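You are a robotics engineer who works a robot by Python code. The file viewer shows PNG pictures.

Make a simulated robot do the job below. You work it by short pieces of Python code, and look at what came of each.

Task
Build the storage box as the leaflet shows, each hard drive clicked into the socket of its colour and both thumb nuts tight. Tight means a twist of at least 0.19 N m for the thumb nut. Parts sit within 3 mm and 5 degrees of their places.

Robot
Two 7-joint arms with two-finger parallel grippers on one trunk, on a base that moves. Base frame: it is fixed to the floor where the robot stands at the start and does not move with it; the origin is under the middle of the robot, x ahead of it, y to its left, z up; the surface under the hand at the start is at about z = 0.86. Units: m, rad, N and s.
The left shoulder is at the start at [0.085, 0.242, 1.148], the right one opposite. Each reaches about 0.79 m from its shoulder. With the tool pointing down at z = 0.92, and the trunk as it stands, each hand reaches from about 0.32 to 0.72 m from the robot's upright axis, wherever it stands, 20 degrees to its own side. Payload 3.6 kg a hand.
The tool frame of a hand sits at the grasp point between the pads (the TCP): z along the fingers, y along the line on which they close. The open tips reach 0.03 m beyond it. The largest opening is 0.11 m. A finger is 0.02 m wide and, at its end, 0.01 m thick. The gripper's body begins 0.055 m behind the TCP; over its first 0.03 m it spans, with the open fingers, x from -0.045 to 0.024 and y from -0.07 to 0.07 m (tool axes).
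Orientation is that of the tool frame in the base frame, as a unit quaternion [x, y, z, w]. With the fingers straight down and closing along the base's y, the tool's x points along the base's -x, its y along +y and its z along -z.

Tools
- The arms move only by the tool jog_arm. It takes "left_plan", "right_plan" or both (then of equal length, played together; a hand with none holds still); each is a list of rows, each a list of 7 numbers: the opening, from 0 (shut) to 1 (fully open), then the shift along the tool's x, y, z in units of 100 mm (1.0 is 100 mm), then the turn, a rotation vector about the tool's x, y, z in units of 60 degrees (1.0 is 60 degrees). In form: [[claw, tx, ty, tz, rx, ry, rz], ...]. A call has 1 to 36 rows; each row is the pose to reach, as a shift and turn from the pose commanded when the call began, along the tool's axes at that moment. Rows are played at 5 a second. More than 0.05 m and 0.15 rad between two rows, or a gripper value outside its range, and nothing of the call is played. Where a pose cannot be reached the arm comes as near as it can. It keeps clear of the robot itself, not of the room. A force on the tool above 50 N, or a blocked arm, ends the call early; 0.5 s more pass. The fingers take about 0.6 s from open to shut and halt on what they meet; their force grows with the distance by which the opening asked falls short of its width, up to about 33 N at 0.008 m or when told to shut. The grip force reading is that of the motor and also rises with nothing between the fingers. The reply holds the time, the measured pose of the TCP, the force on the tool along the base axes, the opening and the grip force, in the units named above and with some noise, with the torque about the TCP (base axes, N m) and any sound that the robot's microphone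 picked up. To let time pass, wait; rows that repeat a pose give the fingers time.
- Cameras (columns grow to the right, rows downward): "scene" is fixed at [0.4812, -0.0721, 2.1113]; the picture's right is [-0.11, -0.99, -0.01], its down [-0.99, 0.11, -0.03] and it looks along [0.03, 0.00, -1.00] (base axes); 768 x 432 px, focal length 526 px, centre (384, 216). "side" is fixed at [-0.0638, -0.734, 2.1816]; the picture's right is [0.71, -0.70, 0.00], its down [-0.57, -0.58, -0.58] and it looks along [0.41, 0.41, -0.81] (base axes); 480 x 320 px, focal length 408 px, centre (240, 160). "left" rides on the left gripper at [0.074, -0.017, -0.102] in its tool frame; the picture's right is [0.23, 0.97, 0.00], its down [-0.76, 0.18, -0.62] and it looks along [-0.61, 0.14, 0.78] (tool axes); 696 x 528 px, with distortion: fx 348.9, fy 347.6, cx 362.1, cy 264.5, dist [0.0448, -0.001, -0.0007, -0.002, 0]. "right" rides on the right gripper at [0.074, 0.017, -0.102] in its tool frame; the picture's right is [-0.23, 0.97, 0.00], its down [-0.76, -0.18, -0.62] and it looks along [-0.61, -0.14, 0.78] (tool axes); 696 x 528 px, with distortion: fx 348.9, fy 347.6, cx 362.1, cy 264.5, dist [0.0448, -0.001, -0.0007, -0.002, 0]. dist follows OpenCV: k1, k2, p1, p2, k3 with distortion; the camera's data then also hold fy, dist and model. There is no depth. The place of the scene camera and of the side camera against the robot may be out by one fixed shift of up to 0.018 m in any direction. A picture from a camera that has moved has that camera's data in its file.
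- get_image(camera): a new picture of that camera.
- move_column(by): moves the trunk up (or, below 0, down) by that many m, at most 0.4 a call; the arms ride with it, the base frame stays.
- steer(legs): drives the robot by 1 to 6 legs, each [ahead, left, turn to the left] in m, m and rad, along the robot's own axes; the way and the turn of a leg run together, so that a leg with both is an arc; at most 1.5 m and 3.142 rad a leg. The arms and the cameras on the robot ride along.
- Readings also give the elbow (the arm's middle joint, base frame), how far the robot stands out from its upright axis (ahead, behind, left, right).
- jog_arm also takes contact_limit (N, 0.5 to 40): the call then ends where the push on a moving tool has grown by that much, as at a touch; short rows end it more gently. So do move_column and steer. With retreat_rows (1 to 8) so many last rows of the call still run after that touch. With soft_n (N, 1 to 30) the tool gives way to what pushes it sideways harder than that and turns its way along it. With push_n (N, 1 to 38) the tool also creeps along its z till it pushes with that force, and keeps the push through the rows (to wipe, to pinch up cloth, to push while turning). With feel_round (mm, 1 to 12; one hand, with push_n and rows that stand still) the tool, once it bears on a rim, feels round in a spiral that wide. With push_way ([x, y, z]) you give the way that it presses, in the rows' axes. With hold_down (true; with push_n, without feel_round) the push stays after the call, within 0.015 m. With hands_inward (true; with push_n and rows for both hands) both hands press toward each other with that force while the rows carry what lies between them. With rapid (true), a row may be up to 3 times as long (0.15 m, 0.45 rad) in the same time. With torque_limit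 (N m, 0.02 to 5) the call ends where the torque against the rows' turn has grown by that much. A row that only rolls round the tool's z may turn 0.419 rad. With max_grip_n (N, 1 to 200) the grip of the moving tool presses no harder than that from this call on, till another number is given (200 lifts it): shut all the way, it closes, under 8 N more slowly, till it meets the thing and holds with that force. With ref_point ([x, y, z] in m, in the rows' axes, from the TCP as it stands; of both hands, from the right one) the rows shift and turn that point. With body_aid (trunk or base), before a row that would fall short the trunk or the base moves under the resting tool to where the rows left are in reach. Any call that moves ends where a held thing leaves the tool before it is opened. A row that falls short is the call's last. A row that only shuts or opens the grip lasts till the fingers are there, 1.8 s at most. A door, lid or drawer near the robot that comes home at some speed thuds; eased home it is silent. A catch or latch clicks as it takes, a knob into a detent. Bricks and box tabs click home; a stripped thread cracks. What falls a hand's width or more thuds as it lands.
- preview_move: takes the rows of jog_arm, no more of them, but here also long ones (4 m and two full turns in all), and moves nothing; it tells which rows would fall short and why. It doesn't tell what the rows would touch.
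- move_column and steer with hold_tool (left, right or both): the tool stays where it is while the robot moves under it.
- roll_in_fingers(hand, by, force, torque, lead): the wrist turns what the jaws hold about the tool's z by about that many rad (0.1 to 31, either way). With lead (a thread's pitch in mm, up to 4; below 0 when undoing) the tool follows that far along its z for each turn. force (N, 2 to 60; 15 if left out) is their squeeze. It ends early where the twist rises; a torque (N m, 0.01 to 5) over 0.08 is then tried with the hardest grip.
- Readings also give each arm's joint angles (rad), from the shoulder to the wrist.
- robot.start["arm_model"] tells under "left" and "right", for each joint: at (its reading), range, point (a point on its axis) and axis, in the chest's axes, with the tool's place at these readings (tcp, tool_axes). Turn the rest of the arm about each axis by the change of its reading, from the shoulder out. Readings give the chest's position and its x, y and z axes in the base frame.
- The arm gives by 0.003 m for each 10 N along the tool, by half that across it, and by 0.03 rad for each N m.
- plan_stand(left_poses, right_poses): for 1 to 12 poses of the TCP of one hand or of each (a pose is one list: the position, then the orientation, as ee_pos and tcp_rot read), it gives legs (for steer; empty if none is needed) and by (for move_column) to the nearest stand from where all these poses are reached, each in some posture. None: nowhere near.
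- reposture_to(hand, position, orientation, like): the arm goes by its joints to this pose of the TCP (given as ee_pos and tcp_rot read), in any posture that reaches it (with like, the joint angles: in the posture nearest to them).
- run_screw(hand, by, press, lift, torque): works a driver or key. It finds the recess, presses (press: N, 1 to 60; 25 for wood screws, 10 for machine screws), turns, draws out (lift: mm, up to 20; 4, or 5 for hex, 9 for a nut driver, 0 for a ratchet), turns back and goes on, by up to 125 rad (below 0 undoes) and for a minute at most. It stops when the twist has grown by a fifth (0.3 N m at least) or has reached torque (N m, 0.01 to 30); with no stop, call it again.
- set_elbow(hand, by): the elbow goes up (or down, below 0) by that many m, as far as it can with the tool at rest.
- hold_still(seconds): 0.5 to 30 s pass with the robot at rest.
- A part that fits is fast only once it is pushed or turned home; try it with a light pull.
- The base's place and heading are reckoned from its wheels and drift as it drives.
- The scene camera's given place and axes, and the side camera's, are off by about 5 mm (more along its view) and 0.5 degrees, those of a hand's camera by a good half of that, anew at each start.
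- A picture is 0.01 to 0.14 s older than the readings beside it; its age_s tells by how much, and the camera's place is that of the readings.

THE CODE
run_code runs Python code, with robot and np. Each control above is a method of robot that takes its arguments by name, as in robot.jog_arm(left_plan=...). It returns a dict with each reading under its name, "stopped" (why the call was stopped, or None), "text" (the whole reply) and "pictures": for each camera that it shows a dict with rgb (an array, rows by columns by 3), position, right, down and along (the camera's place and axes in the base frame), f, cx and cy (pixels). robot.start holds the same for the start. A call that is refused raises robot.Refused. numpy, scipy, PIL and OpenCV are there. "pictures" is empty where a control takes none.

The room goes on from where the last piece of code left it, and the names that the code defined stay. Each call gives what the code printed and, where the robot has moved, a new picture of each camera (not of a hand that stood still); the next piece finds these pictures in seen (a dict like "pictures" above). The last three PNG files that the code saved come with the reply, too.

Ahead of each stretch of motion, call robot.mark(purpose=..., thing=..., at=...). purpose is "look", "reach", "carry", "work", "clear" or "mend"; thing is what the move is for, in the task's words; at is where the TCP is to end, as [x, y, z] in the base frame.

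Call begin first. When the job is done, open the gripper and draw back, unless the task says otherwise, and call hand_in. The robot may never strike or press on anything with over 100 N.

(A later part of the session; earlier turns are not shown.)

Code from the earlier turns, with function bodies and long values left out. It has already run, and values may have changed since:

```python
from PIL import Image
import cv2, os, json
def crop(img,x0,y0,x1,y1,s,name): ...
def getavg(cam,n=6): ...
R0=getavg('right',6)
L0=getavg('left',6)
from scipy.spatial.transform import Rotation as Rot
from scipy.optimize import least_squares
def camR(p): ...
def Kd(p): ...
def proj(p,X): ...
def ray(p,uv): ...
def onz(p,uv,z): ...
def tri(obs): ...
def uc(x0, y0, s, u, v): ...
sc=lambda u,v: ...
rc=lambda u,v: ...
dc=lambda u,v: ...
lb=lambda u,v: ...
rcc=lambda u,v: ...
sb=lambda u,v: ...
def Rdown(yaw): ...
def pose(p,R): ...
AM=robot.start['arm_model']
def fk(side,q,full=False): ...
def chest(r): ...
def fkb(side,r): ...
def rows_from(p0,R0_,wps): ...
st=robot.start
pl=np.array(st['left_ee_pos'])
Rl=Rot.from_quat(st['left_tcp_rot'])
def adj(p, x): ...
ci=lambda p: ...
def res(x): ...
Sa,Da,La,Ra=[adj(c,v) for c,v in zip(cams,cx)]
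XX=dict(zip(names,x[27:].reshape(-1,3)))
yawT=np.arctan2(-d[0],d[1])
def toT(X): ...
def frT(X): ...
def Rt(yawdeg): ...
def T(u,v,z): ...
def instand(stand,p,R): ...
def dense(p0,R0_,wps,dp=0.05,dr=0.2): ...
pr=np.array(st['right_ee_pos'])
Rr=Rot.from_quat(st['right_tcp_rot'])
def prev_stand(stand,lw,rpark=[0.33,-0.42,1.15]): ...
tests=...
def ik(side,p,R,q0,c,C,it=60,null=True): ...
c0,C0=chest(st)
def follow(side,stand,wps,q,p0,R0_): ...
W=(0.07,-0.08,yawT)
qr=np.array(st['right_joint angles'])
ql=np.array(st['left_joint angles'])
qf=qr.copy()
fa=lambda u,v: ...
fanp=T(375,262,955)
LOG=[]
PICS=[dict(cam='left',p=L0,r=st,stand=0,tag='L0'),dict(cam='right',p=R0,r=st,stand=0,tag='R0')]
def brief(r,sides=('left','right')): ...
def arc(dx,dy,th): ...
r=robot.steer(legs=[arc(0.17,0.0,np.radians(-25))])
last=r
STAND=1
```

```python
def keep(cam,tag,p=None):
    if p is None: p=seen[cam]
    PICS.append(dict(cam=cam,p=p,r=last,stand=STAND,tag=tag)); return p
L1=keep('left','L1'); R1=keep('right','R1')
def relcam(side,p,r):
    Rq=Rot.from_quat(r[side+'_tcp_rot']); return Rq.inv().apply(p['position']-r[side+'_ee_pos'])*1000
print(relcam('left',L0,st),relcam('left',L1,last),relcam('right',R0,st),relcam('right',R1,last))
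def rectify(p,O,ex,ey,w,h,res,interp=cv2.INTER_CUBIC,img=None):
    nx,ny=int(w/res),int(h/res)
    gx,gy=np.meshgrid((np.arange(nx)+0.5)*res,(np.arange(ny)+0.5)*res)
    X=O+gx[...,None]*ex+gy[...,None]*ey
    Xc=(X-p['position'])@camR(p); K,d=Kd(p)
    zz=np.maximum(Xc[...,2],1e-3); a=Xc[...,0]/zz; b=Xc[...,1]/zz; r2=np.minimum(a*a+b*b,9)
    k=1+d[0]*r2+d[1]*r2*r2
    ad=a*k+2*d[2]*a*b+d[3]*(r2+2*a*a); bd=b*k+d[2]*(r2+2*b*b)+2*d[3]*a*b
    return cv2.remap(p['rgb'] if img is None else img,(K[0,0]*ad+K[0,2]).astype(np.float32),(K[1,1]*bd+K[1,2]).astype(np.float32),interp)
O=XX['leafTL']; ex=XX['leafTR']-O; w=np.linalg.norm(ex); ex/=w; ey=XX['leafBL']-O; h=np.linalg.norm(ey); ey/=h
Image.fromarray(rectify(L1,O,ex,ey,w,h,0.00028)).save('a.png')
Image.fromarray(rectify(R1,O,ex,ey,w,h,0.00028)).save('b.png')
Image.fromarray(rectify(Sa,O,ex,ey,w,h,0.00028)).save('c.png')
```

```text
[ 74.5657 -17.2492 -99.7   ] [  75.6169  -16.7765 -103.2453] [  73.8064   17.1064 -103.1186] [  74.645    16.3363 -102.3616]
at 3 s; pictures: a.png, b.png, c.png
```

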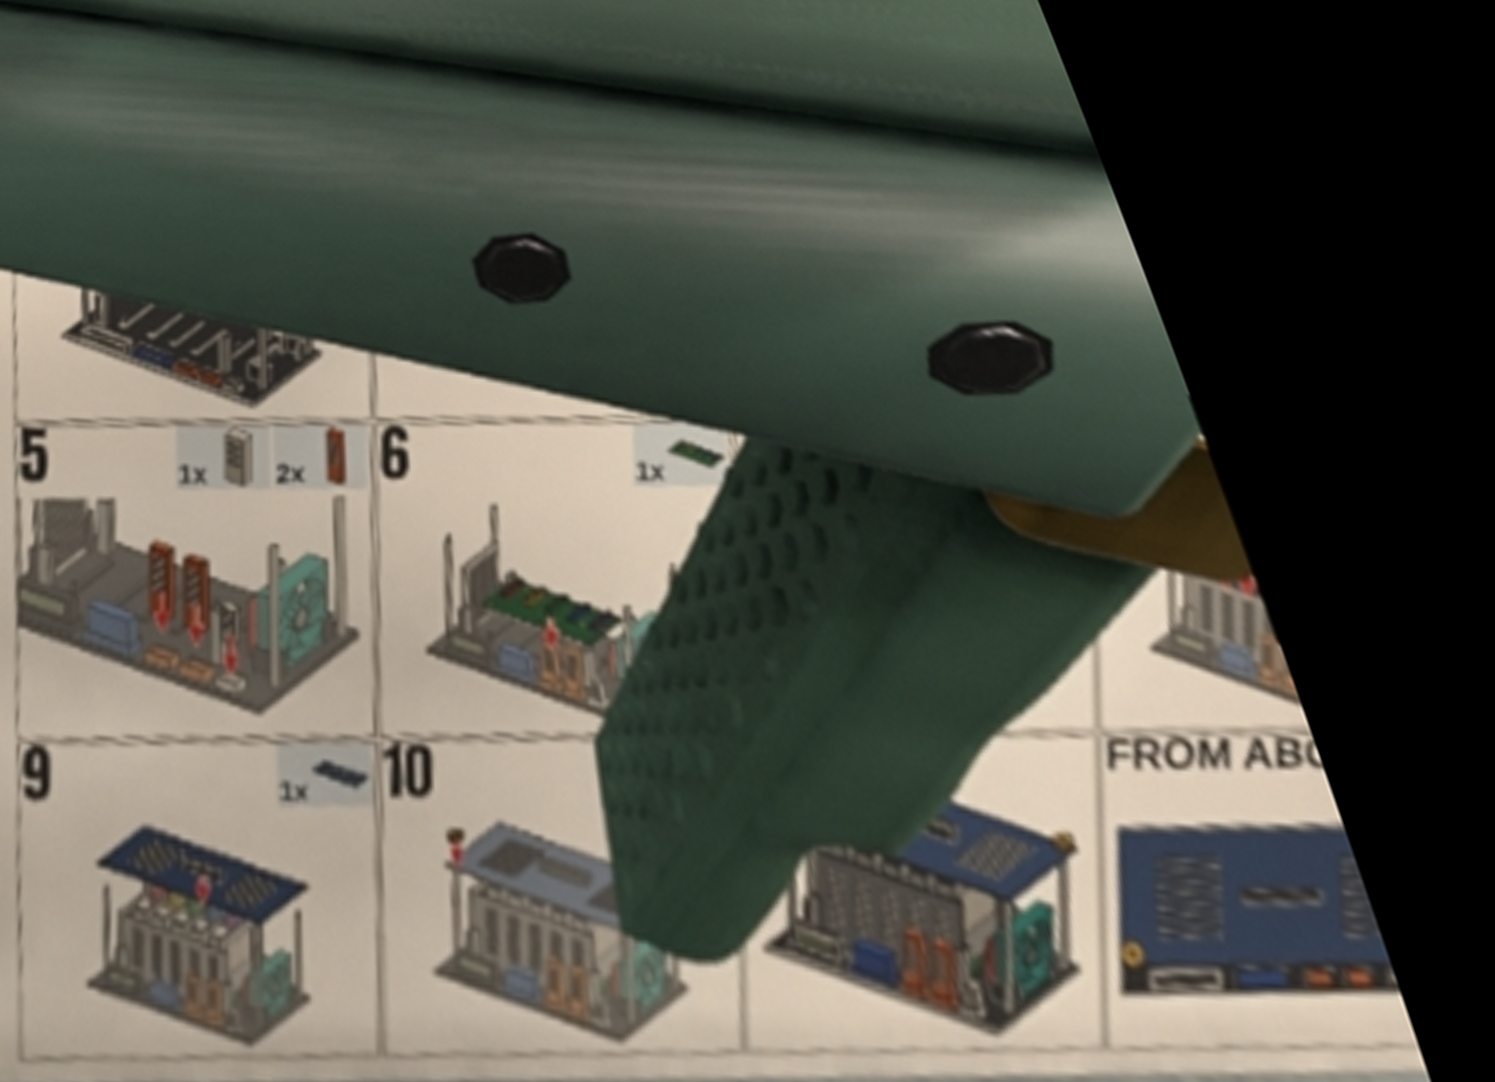

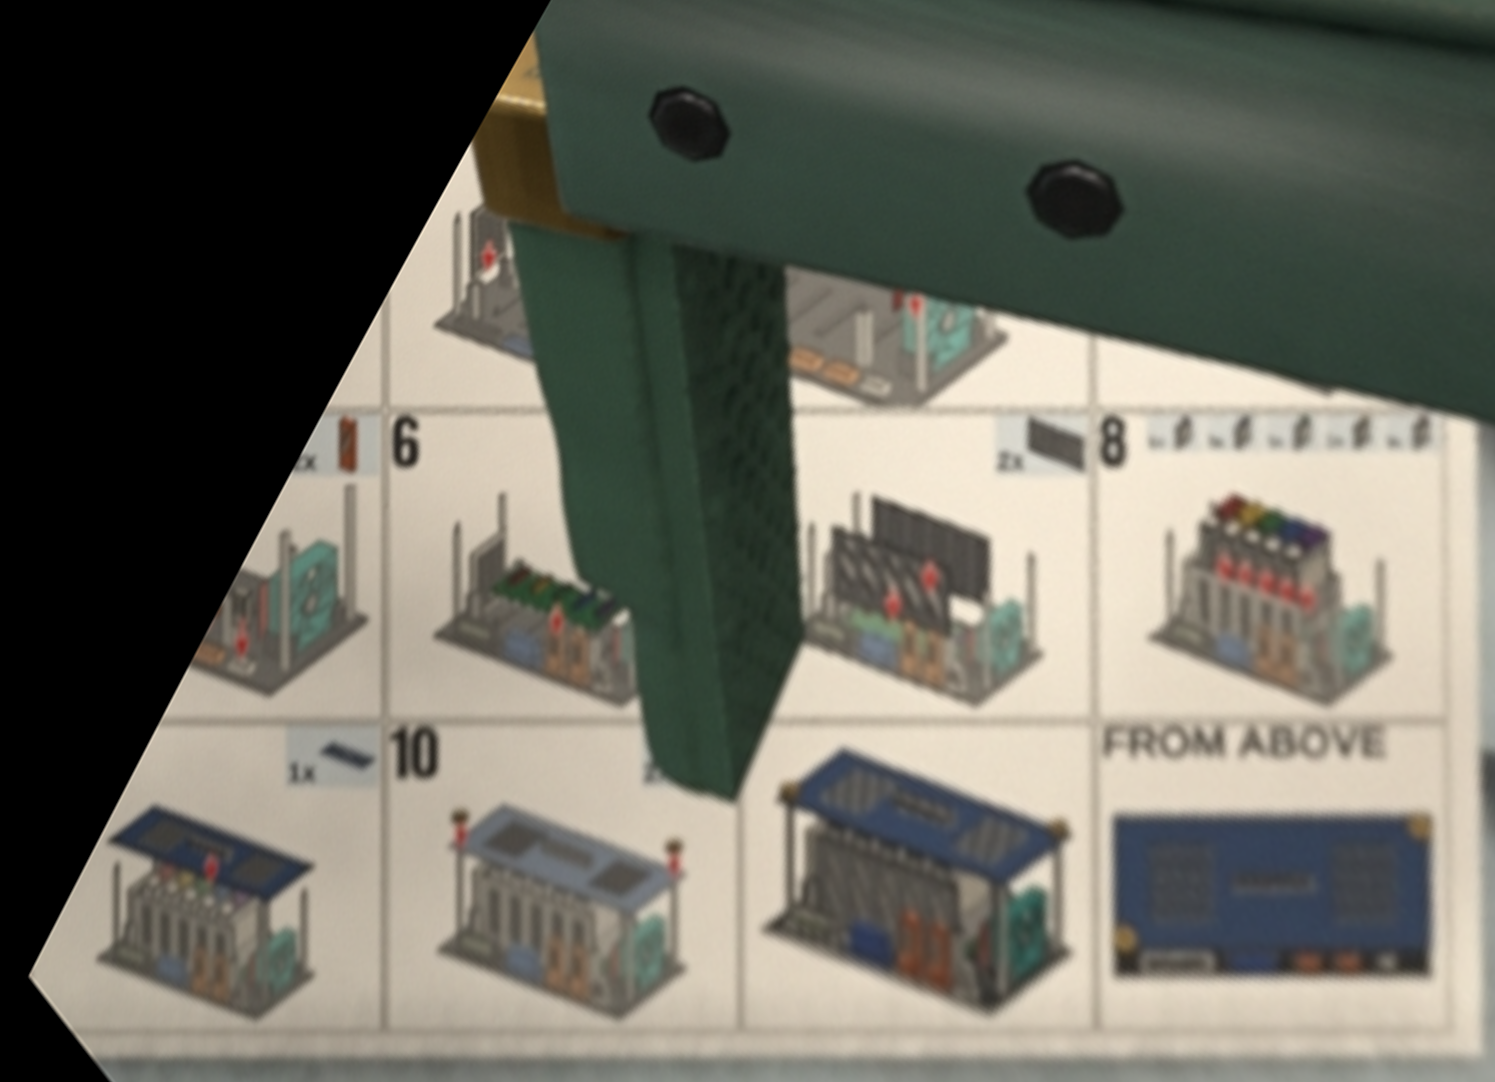

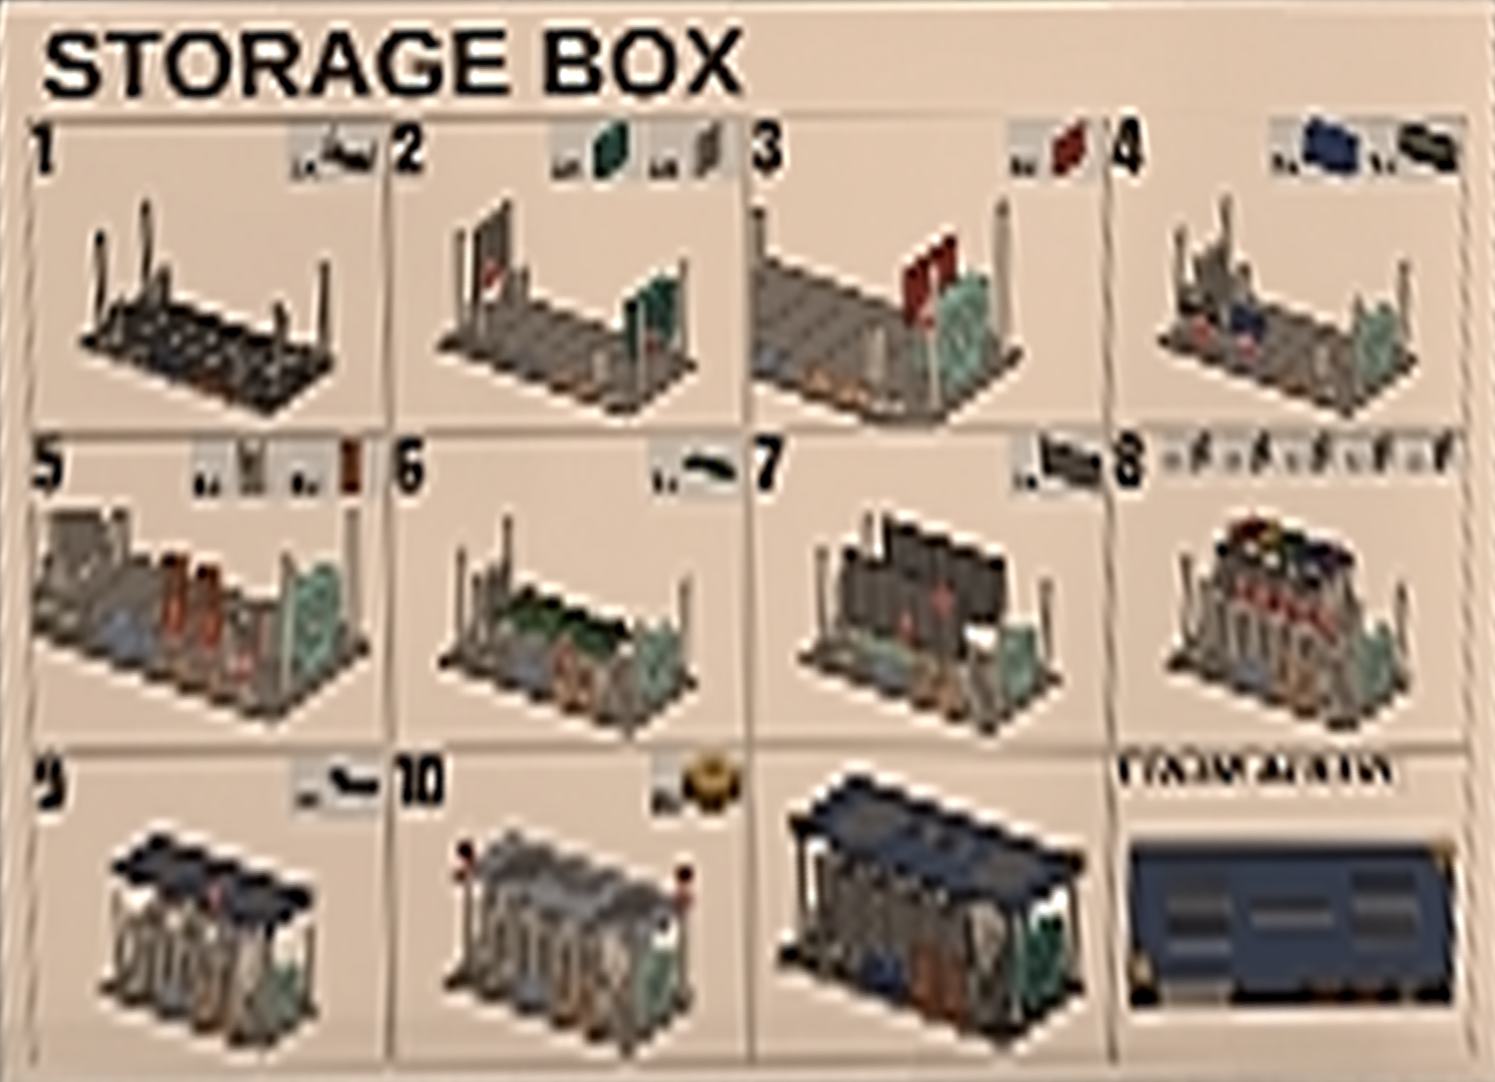

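```python
def cropr(img,x0,y0,x1,y1,s,name,rot=False,gam=1.0):
    c=img[y0:y1,x0:x1]
    c=cv2.resize(c,None,fx=s,fy=s,interpolation=cv2.INTER_CUBIC)
    if gam!=1: c=(255*(c/255.)**gam).astype(np.uint8)
    if rot: c=c[::-1,::-1]
    Image.fromarray(np.ascontiguousarray(c)).save(name)
cropr(L1['rgb'],280,180,500,335,6.5,'a.png',True,0.75)
cropr(R1['rgb'],120,0,420,250,5,'b.png',False,0.7)
cropr(L1['rgb'],430,60,696,240,5.5,'c.png',True,0.8)
```

```text
at 3 s; pictures: a.png, b.png, c.png
```

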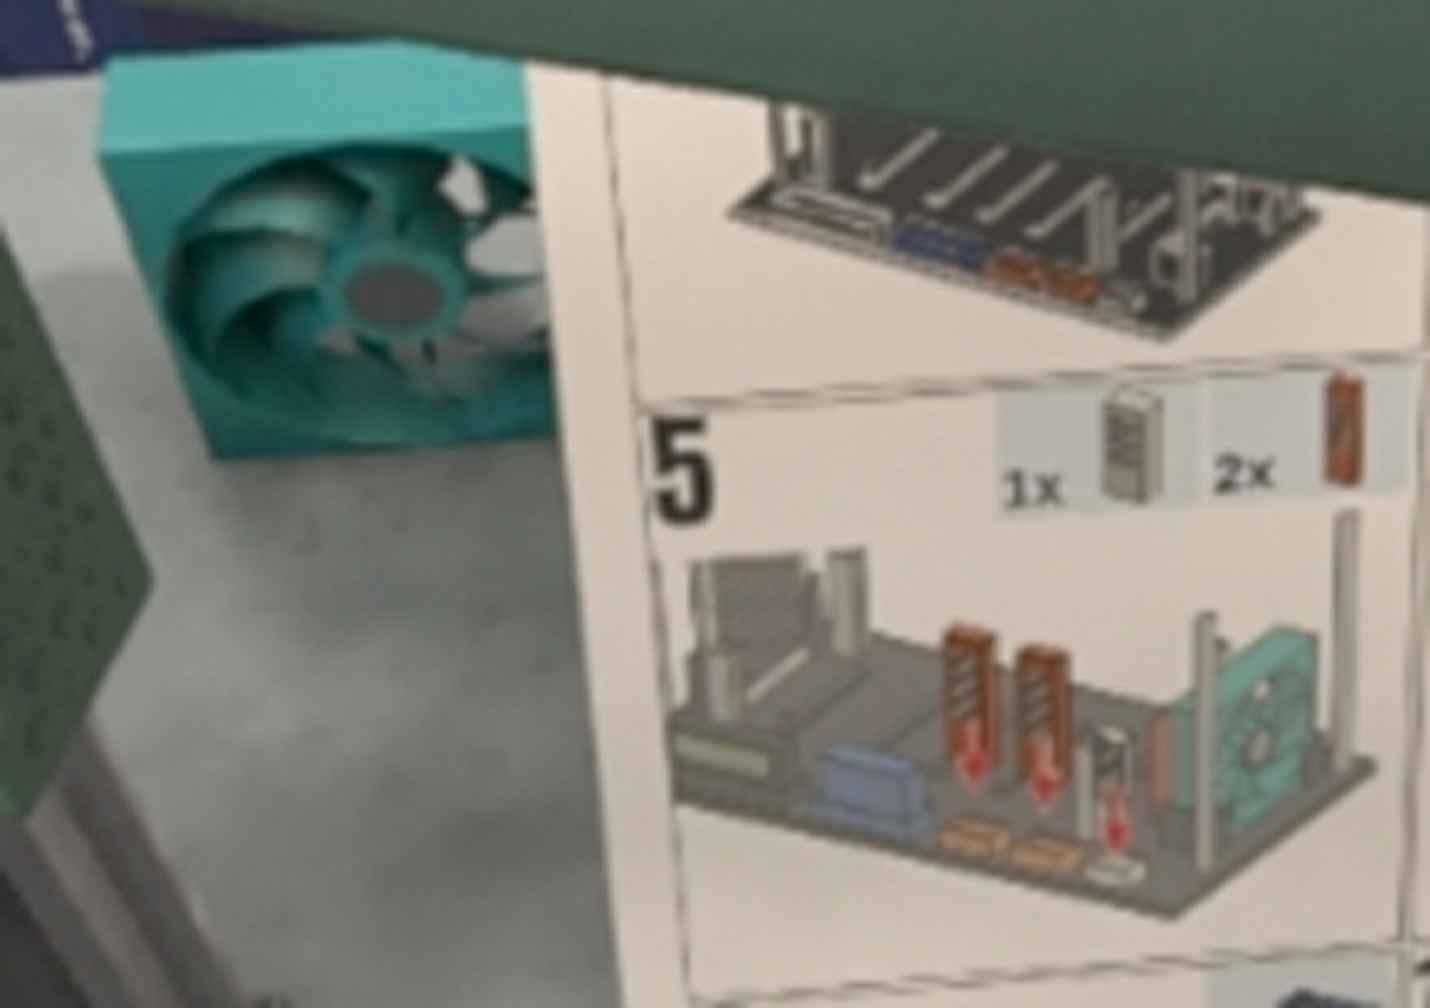

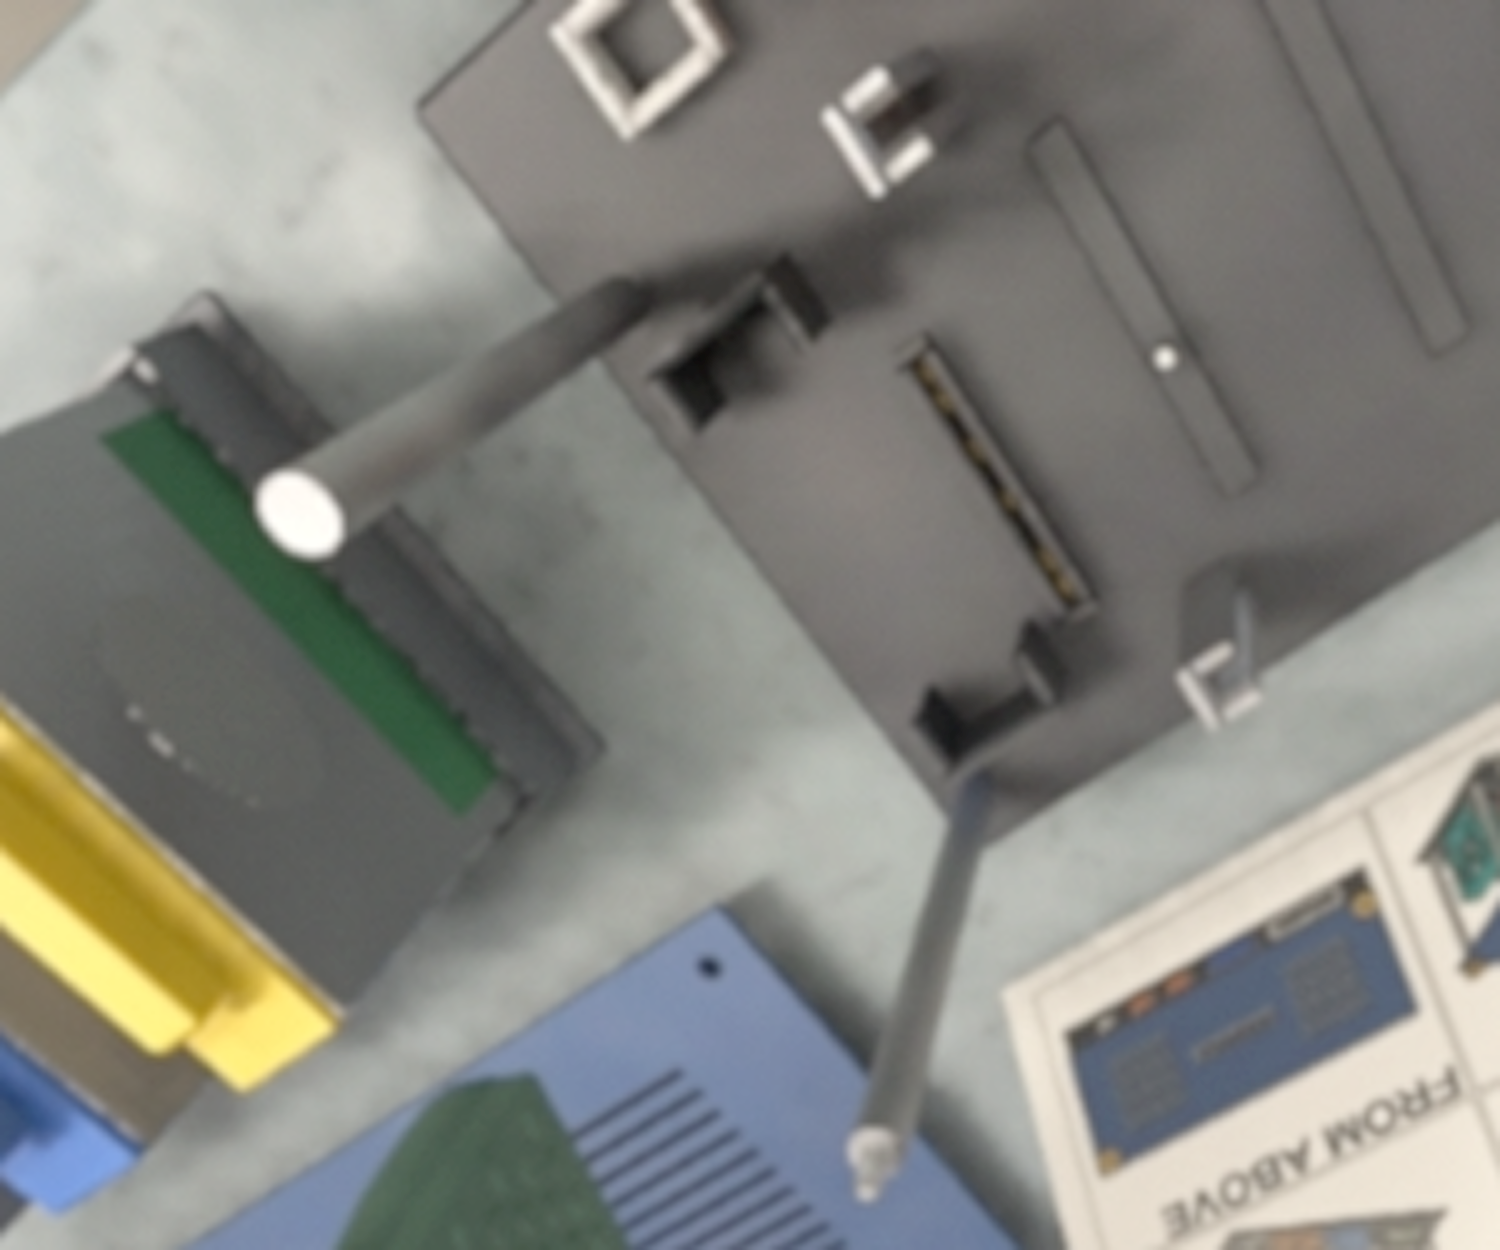

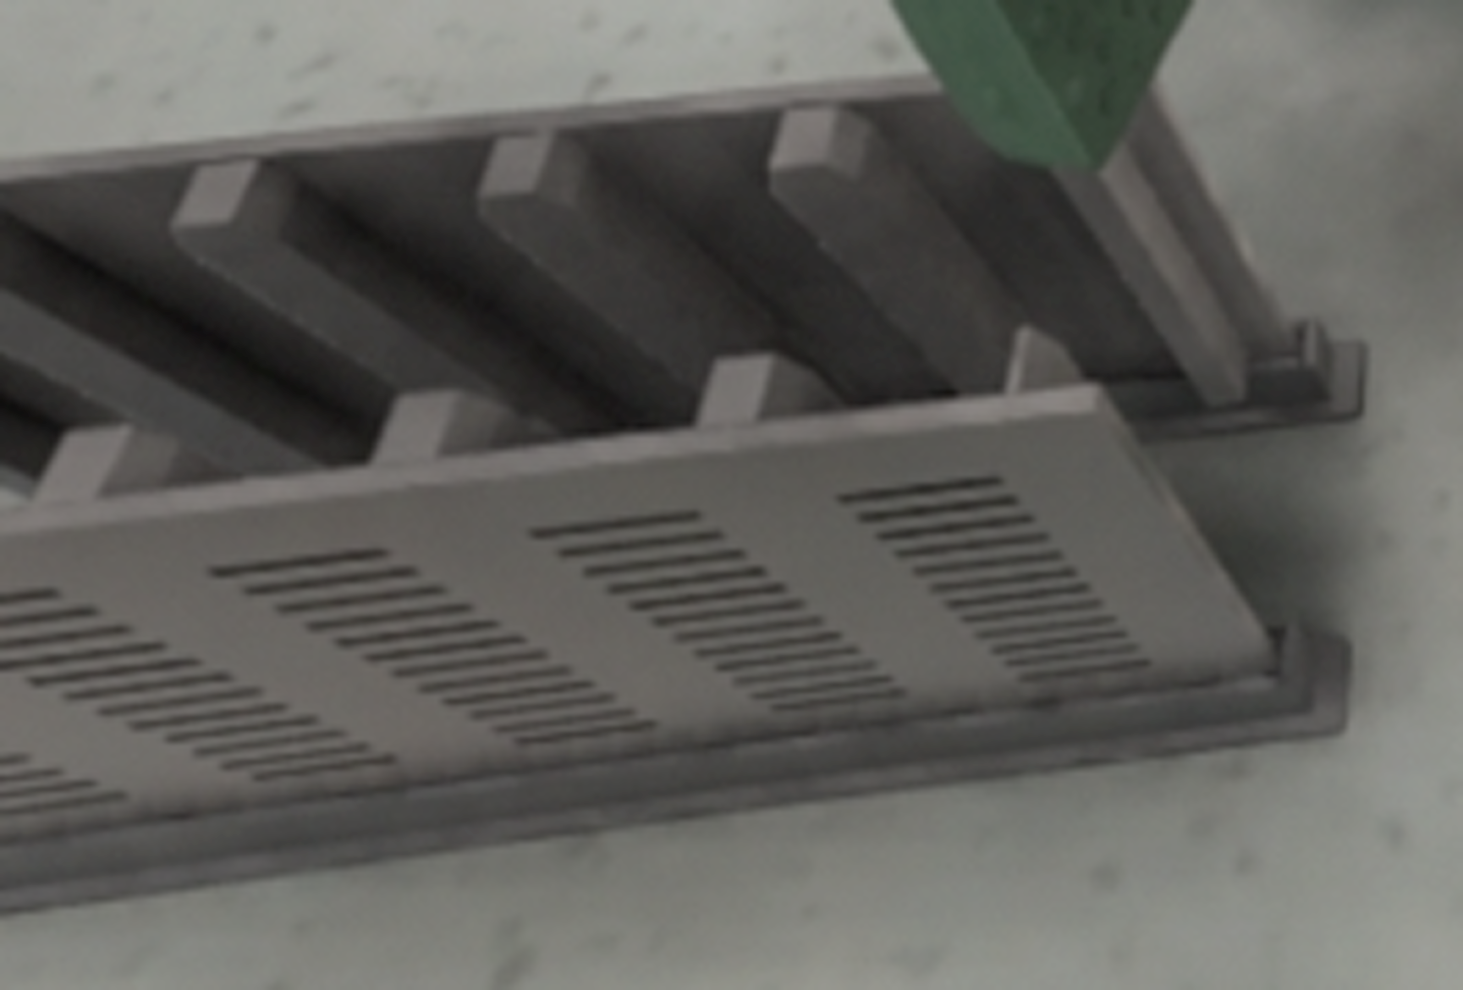

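```python
CAMNOM={'left':np.array([0.074,-0.017,-0.102]),'right':np.array([0.074,0.017,-0.102])}
def measured(side,r,pic=None):
    Rq=Rot.from_quat(r[side+'_tcp_rot']); pf,Af=fkb(side,r)
    Rm=Rot.from_quat([Rq.as_quat(),Rot.from_matrix(Af).as_quat()]).mean()
    ps=[np.array(r[side+'_ee_pos'])]
    if pic is not None: ps.append(pic['position']-Rm.apply(CAMNOM[side]))
    return np.mean(ps,0),Rm,pf
def smooth(p0,R0_,g0,wps,vmax=0.04,wmax=0.13,blend=0.04,ease=True,nmin=2):
    """wps: list of (g,p,R). Returns rows (g,p,R) along a corner-rounded path."""
    P=[np.array(p0)]+[np.array(w[1]) for w in wps]; RR=[R0_]+[w[2] for w in wps]; G=[g0]+[w[0] for w in wps]
    rv=[np.zeros(3)]
    # accumulate world-frame rotation vectors (turns here are mostly about z)
    for a,b in zip(RR[:-1],RR[1:]): rv.append(rv[-1]+(b*a.inv()).as_rotvec())
    K=np.c_[np.array(P),np.array(rv),G]
    wt=np.r_[[1/vmax]*3,[1/wmax]*3,0]
    ln=lambda a,b:max(np.linalg.norm((b-a)[:3])/vmax,np.linalg.norm((b-a)[3:6])/wmax,1e-6)
    pts=[K[0]]
    for i in range(1,len(K)-1):
        a,b,c=K[i-1],K[i],K[i+1]; bl=blend[i-1] if hasattr(blend,'__len__') else blend
        f1=min(0.5,bl/max(np.linalg.norm((a-b)[:3]),1e-6)); f2=min(0.5,bl/max(np.linalg.norm((c-b)[:3]),1e-6))
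        s=b+(a-b)*f1; e=b+(c-b)*f2
        for t in np.linspace(0,1,12): pts.append((1-t)**2*s+2*t*(1-t)*b+t*t*e)
    pts.append(K[-1]); pts=np.array(pts)
    S=np.r_[0,np.cumsum([ln(a,b) for a,b in zip(pts[:-1],pts[1:])])]
    return dict(pts=pts,S=S,R0=R0_,Rend=RR[-1],n=max(nmin,int(np.ceil(S[-1]+(2 if ease else 0)))),ease=ease)
def sample(path,n):
    S=path['S']; L=S[-1]
    if path['ease'] and n>=4:
        v=np.ones(n); v[0]=0.45; v[-1]=0.25; v[-2]=0.65
        if n>=8: v[1]=0.85
        s=np.cumsum(v)/v.sum()*L
    else: s=np.arange(1,n+1)/n*L
    out=[]
    for si in s:
        k=np.array([np.interp(si,S,path['pts'][:,j]) for j in range(7)])
        out.append((float(np.clip(k[6],0,1)),k[:3],Rot.from_rotvec(k[3:6])*path['R0']))
    out[-1]=(out[-1][0],out[-1][1],path['Rend'])
    return out
def rows_cont(p0,R0_,wps):
    out=[]; prev=np.zeros(3)
    for g,p,R in wps:
        rv=(R0_.inv()*R).as_rotvec(); a=np.linalg.norm(rv)
        if a>1e-6:
            alt=rv*(a-2*np.pi)/a
            if np.linalg.norm(alt-prev)<np.linalg.norm(rv-prev): rv=alt
        prev=rv; d=R0_.inv().apply(np.array(p)-p0)*10
        out.append([float(g)]+[float(x) for x in d]+[float(x) for x in rv/(np.pi/3)])
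    return out
cur={}
for s,pic in [('left',L1),('right',R1)]:
    p,R,pf=measured(s,last,pic); print(s,p,pf,(R*Rdown(0).inv()).as_rotvec())
    cur[s]=dict(p=p,R=Rdown(-0.4375),g=1.0)
def plan(left=None,right=None,**kw):
    paths={s:smooth(cur[s]['p'],cur[s]['R'],cur[s]['g'],w,**kw) for s,w in (('left',left),('right',right)) if w}
    n=max(p['n'] for p in paths.values())
    wp={s:sample(p,n) for s,p in paths.items()}
    return wp,{s+'_plan':rows_cont(cur[s]['p'],cur[s]['R'],w) for s,w in wp.items()}
def preview(rows):
    return robot.preview_move(**rows)['text']
A_=(0.171,-0.001,-0.4375)
def fromstand(stand,p,R):
    Rs=Rot.from_euler('z',stand[2]); return Rs.apply(p)+[stand[0],stand[1],0],Rs*R
pk=lambda p,y:fromstand(A_,np.array(p),Rdown(np.radians(y)))
wp,rows=plan(left=[(0.8,T(190,320,1150),Rt(-50)),(0.55,T(335,320,1125),Rt(-90)),(0.5,T(368,273,1045),Rt(-90))],
             right=[(1,*pk([0.40,-0.2,1.17],-95)),(0.5,*pk([0.39,-0.41,1.14],-180))],blend=0.06)
print(len(rows['left_plan']),preview(rows))
```

```text
left [0.6394 0.0485 1.1405] [0.6414 0.0495 1.1428] [-0.0005  0.0003 -0.4376]
right [ 0.5337 -0.2021  1.1908] [ 0.5338 -0.201   1.1926] [ 0.0002  0.0019 -0.4398]
27 every row is in reach
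at 3 s; pictures: scene, side
```

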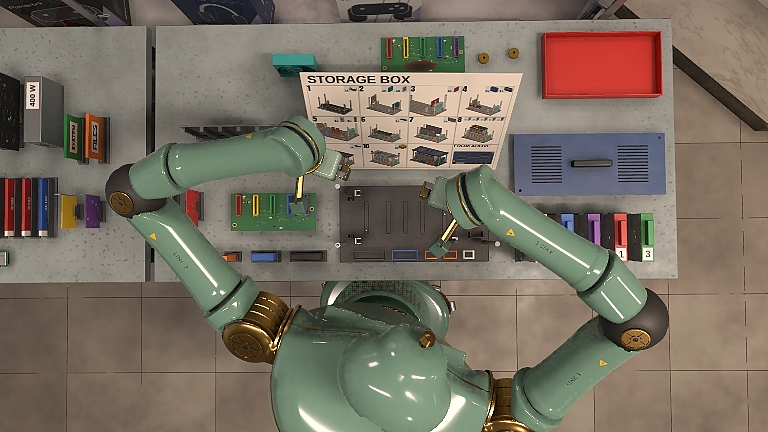

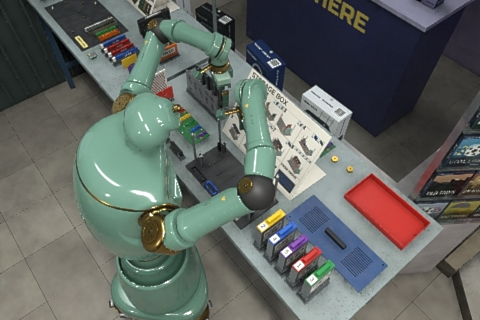

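```python
rb=lambda u,v:uc(120,0,5,u,v)
for nm,p,uv in [('BLpost',L1,(290,78)),('leafBL',L1,(396,99)),('BLcorner',L1,(336,56)),('boardBR',L1,(399,27))]:
    z=XX[nm][2] if nm in XX else 0.88
    print(nm,toT(onz(p,uv,z))*1000,toT(XX[nm])*1000 if nm in XX else '')
for nm,p,uv in [('FRpost',R1,rb(301,513)),('FRcorner',R1,rb(419,108)),('pinR',R1,rb(1164,357)),('lidhole1',R1,rb(709,966)),('leafBR',R1,rb(1003,990))]:
    print(nm,toT(onz(p,uv,XX[nm][2]))*1000,toT(XX[nm])*1000)
def ucr(x0,y0,x1,y1,s,u,v): return np.array([x1-(u+0.5)/s-0.5,y1-(v+0.5)/s-0.5])
la=lambda u,v:ucr(280,180,500,335,6.5,u,v)
print('fan TFL',toT(onz(L1,la(98,158),0.954))*1000,'TBL',toT(onz(L1,la(107,58),0.954))*1000,'bot FL',toT(onz(L1,la(211,461),0.862))*1000)
for z in [0.954]: print(toT(onz(Sa,[fa(112,220),fa(320,218),fa(112,275),fa(320,274)],z))*1000)
```

```text
BLpost [  74.9702  165.3721 1038.302 ] [  73.3928  161.0855 1038.302 ]
leafBL [132.6779 231.0293 864.7955] [132.7586 226.852  864.7955]
BLcorner [ 90.1715 177.3692 868.07  ] [ 89.3788 174.3542 868.07  ]
boardBR [ 73.4307 234.8347 880.    ] 
FRpost [ -38.373  -158.7533 1038.2764] [ -45.3664 -161.7815 1038.2764]
FRcorner [ -82.7548 -170.343   867.91  ] [ -89.3788 -174.3542  867.91  ]
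pinR [ 26.8296 -67.5171 885.2626] [ 20.     -70.8308 885.2626]
lidhole1 [  80.9236 -244.3406  878.8668] [  74.092  -248.3272  878.8668]
leafBR [ 131.8653 -189.5721  864.8727] [ 126.3425 -193.8217  864.8727]
fan TFL [352.3219 318.8199 954.    ] TBL [379.4888 320.1214 954.    ] bot FL [355.0542 320.2992 862.    ]
[[377.1965 314.6135 954.    ]
 [376.9502 221.8026 954.    ]
 [352.4704 314.6019 954.    ]
 [351.809  221.8553 954.    ]]
at 3 s; pictures: none, as the robot has not moved
```

```python
HIST=[]
def run(wp,rows,tag=None,**kw):
    global last
    r=robot.jog_arm(**rows,**kw); LOG.append(r); last=r
    pics=r.get('pictures',{})
    for s,w in wp.items():
        p,R,pf=measured(s,r,pics.get(s))
        g,pc,Rc=w[-1]
        soft=any(k in kw for k in('soft_n','push_n'))
        if r['stopped'] or soft:
            cur[s].update(p=p,R=R if ('soft_n' in kw) else Rc,g=g)
        else:
            cur[s].update(p=np.array(pc),R=Rc,g=g)
        HIST.append(dict(side=s,r=r,cmd=np.array(pc),Rc=Rc,pic=pics.get(s),stand=STAND,free=not(r['stopped'] or soft)))
        print(s,'meas-cmd',np.round((p-pc)*1000,1),'fk-cmd',np.round((pf-pc)*1000,1),'rot',np.round((R*Rc.inv()).as_rotvec()*1000,1))
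    brief(r,tuple(wp))
    ex=[l for l in r['text'].split('\n') if not any(l.startswith(k) for k in('time_s','left_','right_','trunk','robot x','stands','chest'))]
    if ex: print('  >>',ex)
    return r
robot.mark(purpose='reach',thing='fan',at=[float(v) for v in T(368,273,960)])
r=run(wp,rows); print(r['pictures'].keys()); print(r['left_elbow'],r['chest position'])
```

```text
left meas-cmd [ 0.4  0.2 -0.4] fk-cmd [-0.9  0.3  1.2] rot [-2.2  2.3  1. ]
right meas-cmd [-1.8  0.3 -0.1] fk-cmd [-1.7  1.5  2.2] rot [0.7 1.1 0.1]
t 9.2 stopped: None
  left T [ 368.4  273.2 1044.6] F [-0.3, 0.0, 0.8] M [-0.05, -0.08, 0.0] w 0.0557 gf 0.2 q [ 1.79  0.74 -1.34  0.97  2.27 -2.27 -0.19]
  right T [-110.4 -415.  1139.9] F [-0.2, -0.1, 0.3] M [-0.01, -0.01, -0.01] w 0.0549 gf 0.1 q [ 2.65  1.34 -1.99  1.93 -2.21  2.5  -0.38]
  >> ["left joints allow a turn about the tool's z of: [3.142, -3.665]", "right joints allow a turn about the tool's z of: [3.491, -2.618]"]
dict_keys([])
[0.6571, 0.2477, 1.1698] [0.2316, -0.0282, 1.1574]
at 9 s; pictures: scene, right, left, side
```

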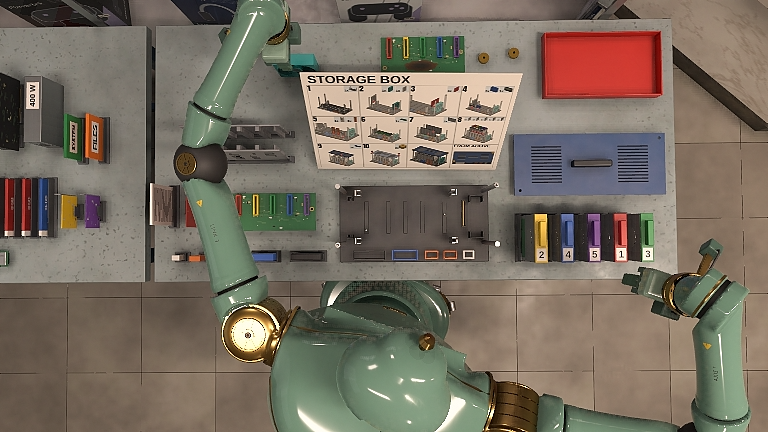

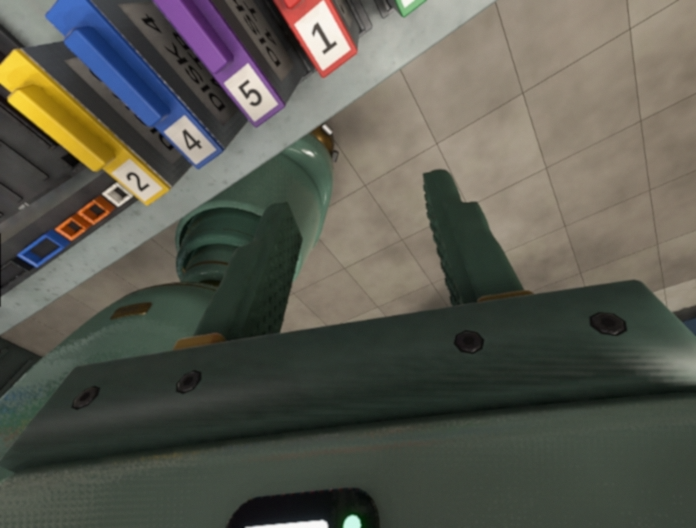

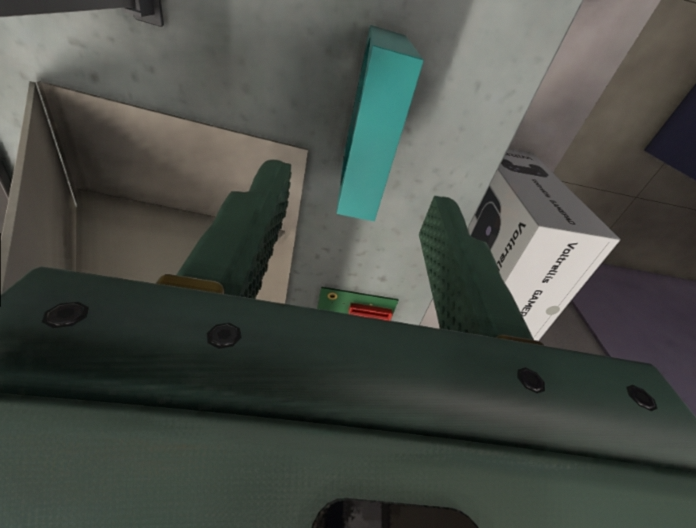

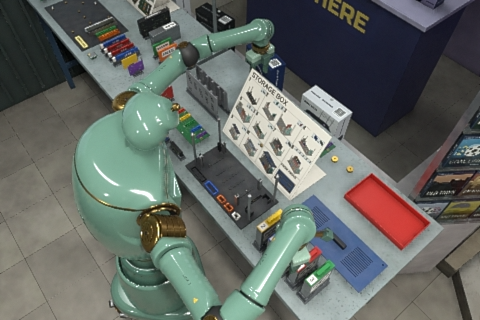

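```python
L2=keep('left','L2'); R2=keep('right','R2'); HIST[-2]['pic']=L2; HIST[-1]['pic']=R2
print(relcam('left',L2,last),relcam('right',R2,last))
cropr(L2['rgb'],230,15,480,255,5.5,'a.png',False,0.75)
a=cv2.resize(L1['rgb'][125:225,150:250],None,fx=7,fy=7,interpolation=cv2.INTER_CUBIC); b=cv2.resize(L1['rgb'][190:290,455:555],None,fx=7,fy=7,interpolation=cv2.INTER_CUBIC)
Image.fromarray((255*(np.hstack([a,b])/255.)**0.6).astype(np.uint8)).save('b.png')
```

```text
[  73.6726  -19.515  -103.1677] [  72.5705   16.5819 -104.1348]
at 9 s; pictures: a.png, b.png
```

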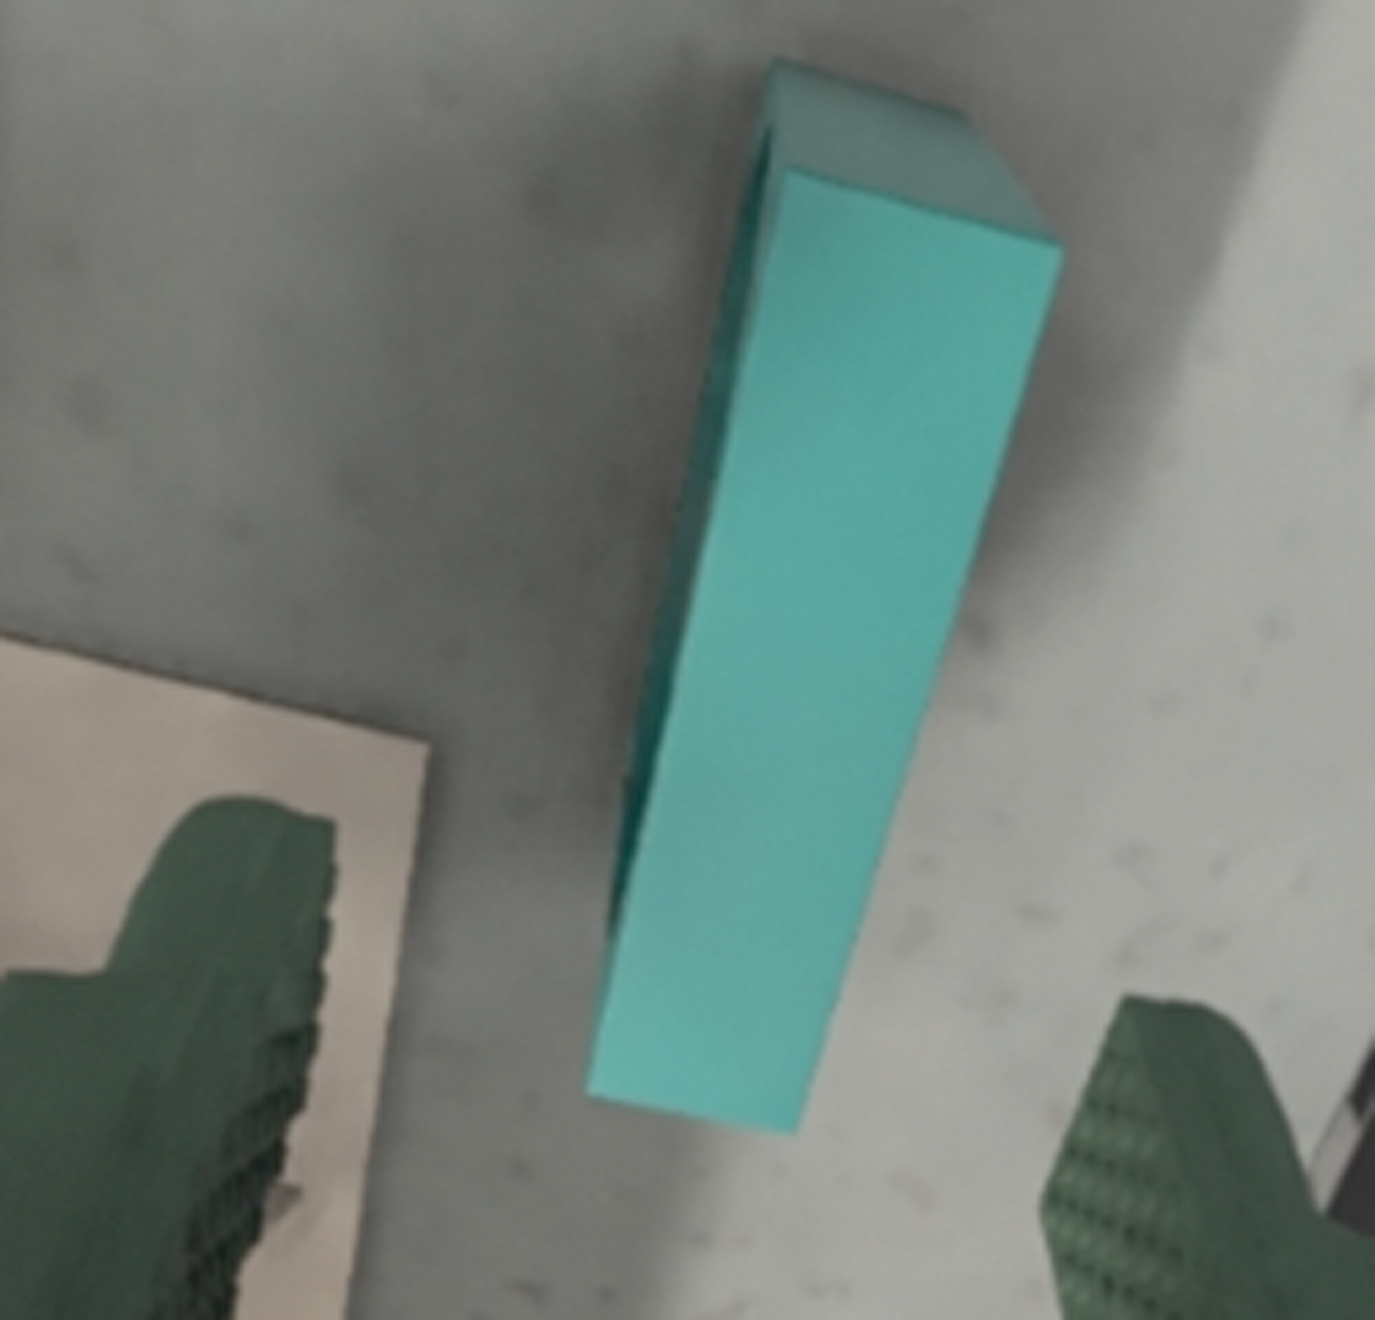

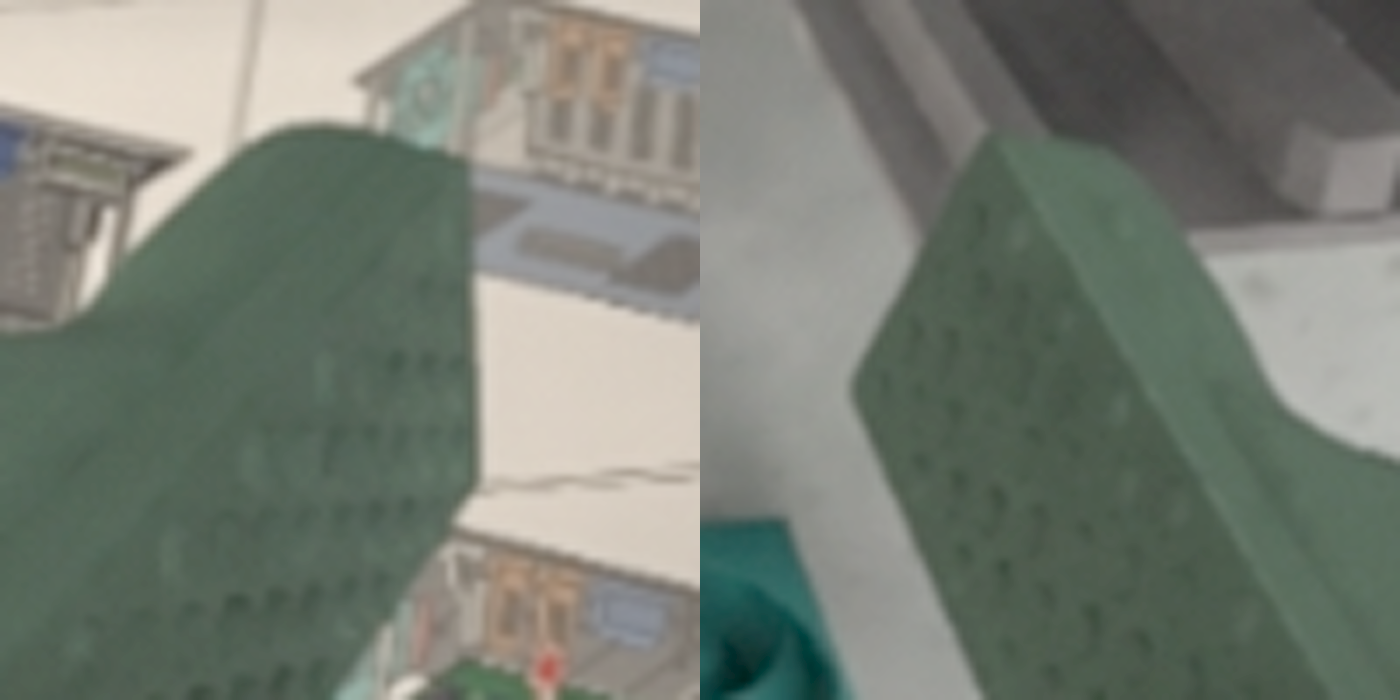

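```python
def nomR(side):
    Rs=[]
    for e in PICS:
        if e['cam']==side: Rs.append((Rot.from_quat(e['r'][side+'_tcp_rot']).inv()*Rot.from_matrix(camR(e['p']))).as_quat())
    return Rot.from_quat(Rs)
for s in ['left','right']: 
    m=nomR(s).mean(); print(s,m.as_matrix().T,[(x*m.inv()).as_rotvec()*1000 for x in nomR(s)])
# nominal: looks at a point on the tool axis, picture's right is level
def nomRot(side):
    al=np.array([-0.074,-CAMNOM[side][1],0.0]); al=al/np.linalg.norm(al)*np.sin(np.radians(38.52)); al[2]=np.cos(np.radians(38.52))
    rt=np.array([al[1],-al[0],0]); rt/=np.linalg.norm(rt); return Rot.from_matrix(np.stack([rt,np.cross(al,rt),al],1))
for s in ['left','right']: print(nomRot(s).as_matrix().T)
INTR={k:L0[k] for k in('f','fy','cx','cy','dist')}
def mkcam(pos,R,rgb=None):
    M=R.as_matrix(); return dict(INTR,position=np.array(pos),right=M[:,0],down=M[:,1],along=M[:,2],rgb=rgb)
def toolcam(side,x): return mkcam(CAMNOM[side]+x[:3],Rot.from_rotvec(x[3:6])*nomRot(side))
a2=lambda u,v:uc(230,15,5.5,u,v); b1=lambda u,v:uc(150,125,7,u,v); b2=lambda u,v:uc(455,190,7,u-700,v)
FING={'left':[(1,-1,0.1099,b1(472,160)),(-1,-1,0.1099,b1(481,488)),(1,1,0.1099,b2(995,127)),(-1,1,0.1099,b2(849,391)),
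      (1,-1,0.0553,a2(335,820)),(1,1,0.0553,a2(1124,993)),(-1,1,0.0553,a2(1038,1214))],'right':[]}
def fres(side,x,f):
    c=toolcam(side,x)
    return np.concatenate([proj(c,[sx*f[0],sy*(w/2+f[1]),f[2]])[0]-uv for sx,sy,w,uv in FING[side]])
print(fres('left',np.zeros(6),[0.01,0,0.03]))
s_=least_squares(lambda x:np.r_[fres('left',x[:6],x[6:])/0.3,x[:3]/0.002,x[3:6]/0.004,(x[6:]-[0.01,0,0.03])/[0.001,0.001,0.0005]],np.r_[np.zeros(6),0.01,0,0.03],x_scale=0.001)
print(s_.x*1000,fres('left',s_.x[:6],s_.x[6:])); HE={'left':s_.x[:6].copy(),'right':np.zeros(6)}
def camat(side,p,R,rgb=None,he=None):
    x=HE[side] if he is None else he
    return mkcam(p+R.apply(CAMNOM[side]+x[:3]),R*Rot.from_rotvec(x[3:6])*nomRot(side),rgb)
c=camat('left',cur['left']['p'],cur['left']['R'],L2['rgb'])
obs=[((-1,1,1),a2(786,167)),((1,1,1),a2(1064,246)),((-1,-1,1),a2(586,1094)),((1,-1,1),a2(798,1136)),((-1,1,0),a2(776,57)),((1,1,0),a2(966,114))]
def fanres(x):
    return np.concatenate([proj(c,frT(x[:3]+Rot.from_euler('z',x[3]).apply([sx*x[4]/2,sy*x[5]/2,sz*x[5]])))[0]-uv for (sx,sy,sz),uv in obs])
for fix in [0.092,0.09]:
    s_=least_squares(lambda x:np.r_[fanres(x),(x[5]-fix)*1e4],[0.366,0.273,0.862,0,0.025,0.092],x_scale=0.001); print(s_.x*1000,fanres(s_.x))
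```

```text
left [[ 0.2291  0.9734  0.0002]
 [-0.7609  0.1792 -0.6236]
 [-0.6071  0.1427  0.7818]] [array([-0.2675,  0.3681, -1.4185]), array([ 0.4116, -0.3623,  2.5881]), array([-0.1441, -0.0058, -1.1696])]
right [[-0.2284  0.9736  0.0012]
 [-0.7617 -0.178  -0.6231]
 [-0.6064 -0.1432  0.7822]] [array([ 1.0079, -1.3624, -0.7615]), array([-1.5576,  0.0021, -0.2688]), array([0.5497, 1.3603, 1.0302])]
[[ 0.2239  0.9746 -0.    ]
 [-0.7625  0.1752 -0.6228]
 [-0.607   0.1394  0.7824]]
[[-0.2239  0.9746  0.    ]
 [-0.7625 -0.1752 -0.6228]
 [-0.607  -0.1394  0.7824]]
[12.5228 14.0431 11.8169 11.7637 -6.0707  8.9609 -4.5002  7.2638  9.9134 13.1599 -3.0846  9.2479 -2.4814  6.7764]
[-5.0919  2.957   1.8034  3.8258 -1.959   0.6108  9.9984  1.6415 29.8873] [-0.4043 -0.2368  0.1618  0.3862 -0.5444  0.2669 -0.0461  0.3638  0.2714  0.1267  0.3798 -0.1622  0.2313 -0.7134]
[375.2086 274.5016 860.4767  -7.6688  24.696   92.    ] [ 0.2439 -0.0988  0.0863 -0.1391  0.3575 -0.0906 -0.3465  0.1214 -0.7005  0.103   0.2153  0.2068]
[374.7466 275.967  866.6663  -7.6688  24.1592  90.    ] [ 0.2439 -0.0988  0.0863 -0.1391  0.3575 -0.0906 -0.3465  0.1214 -0.7005  0.103   0.2153  0.2068]
at 9 s; pictures: none, as the robot has not moved
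```

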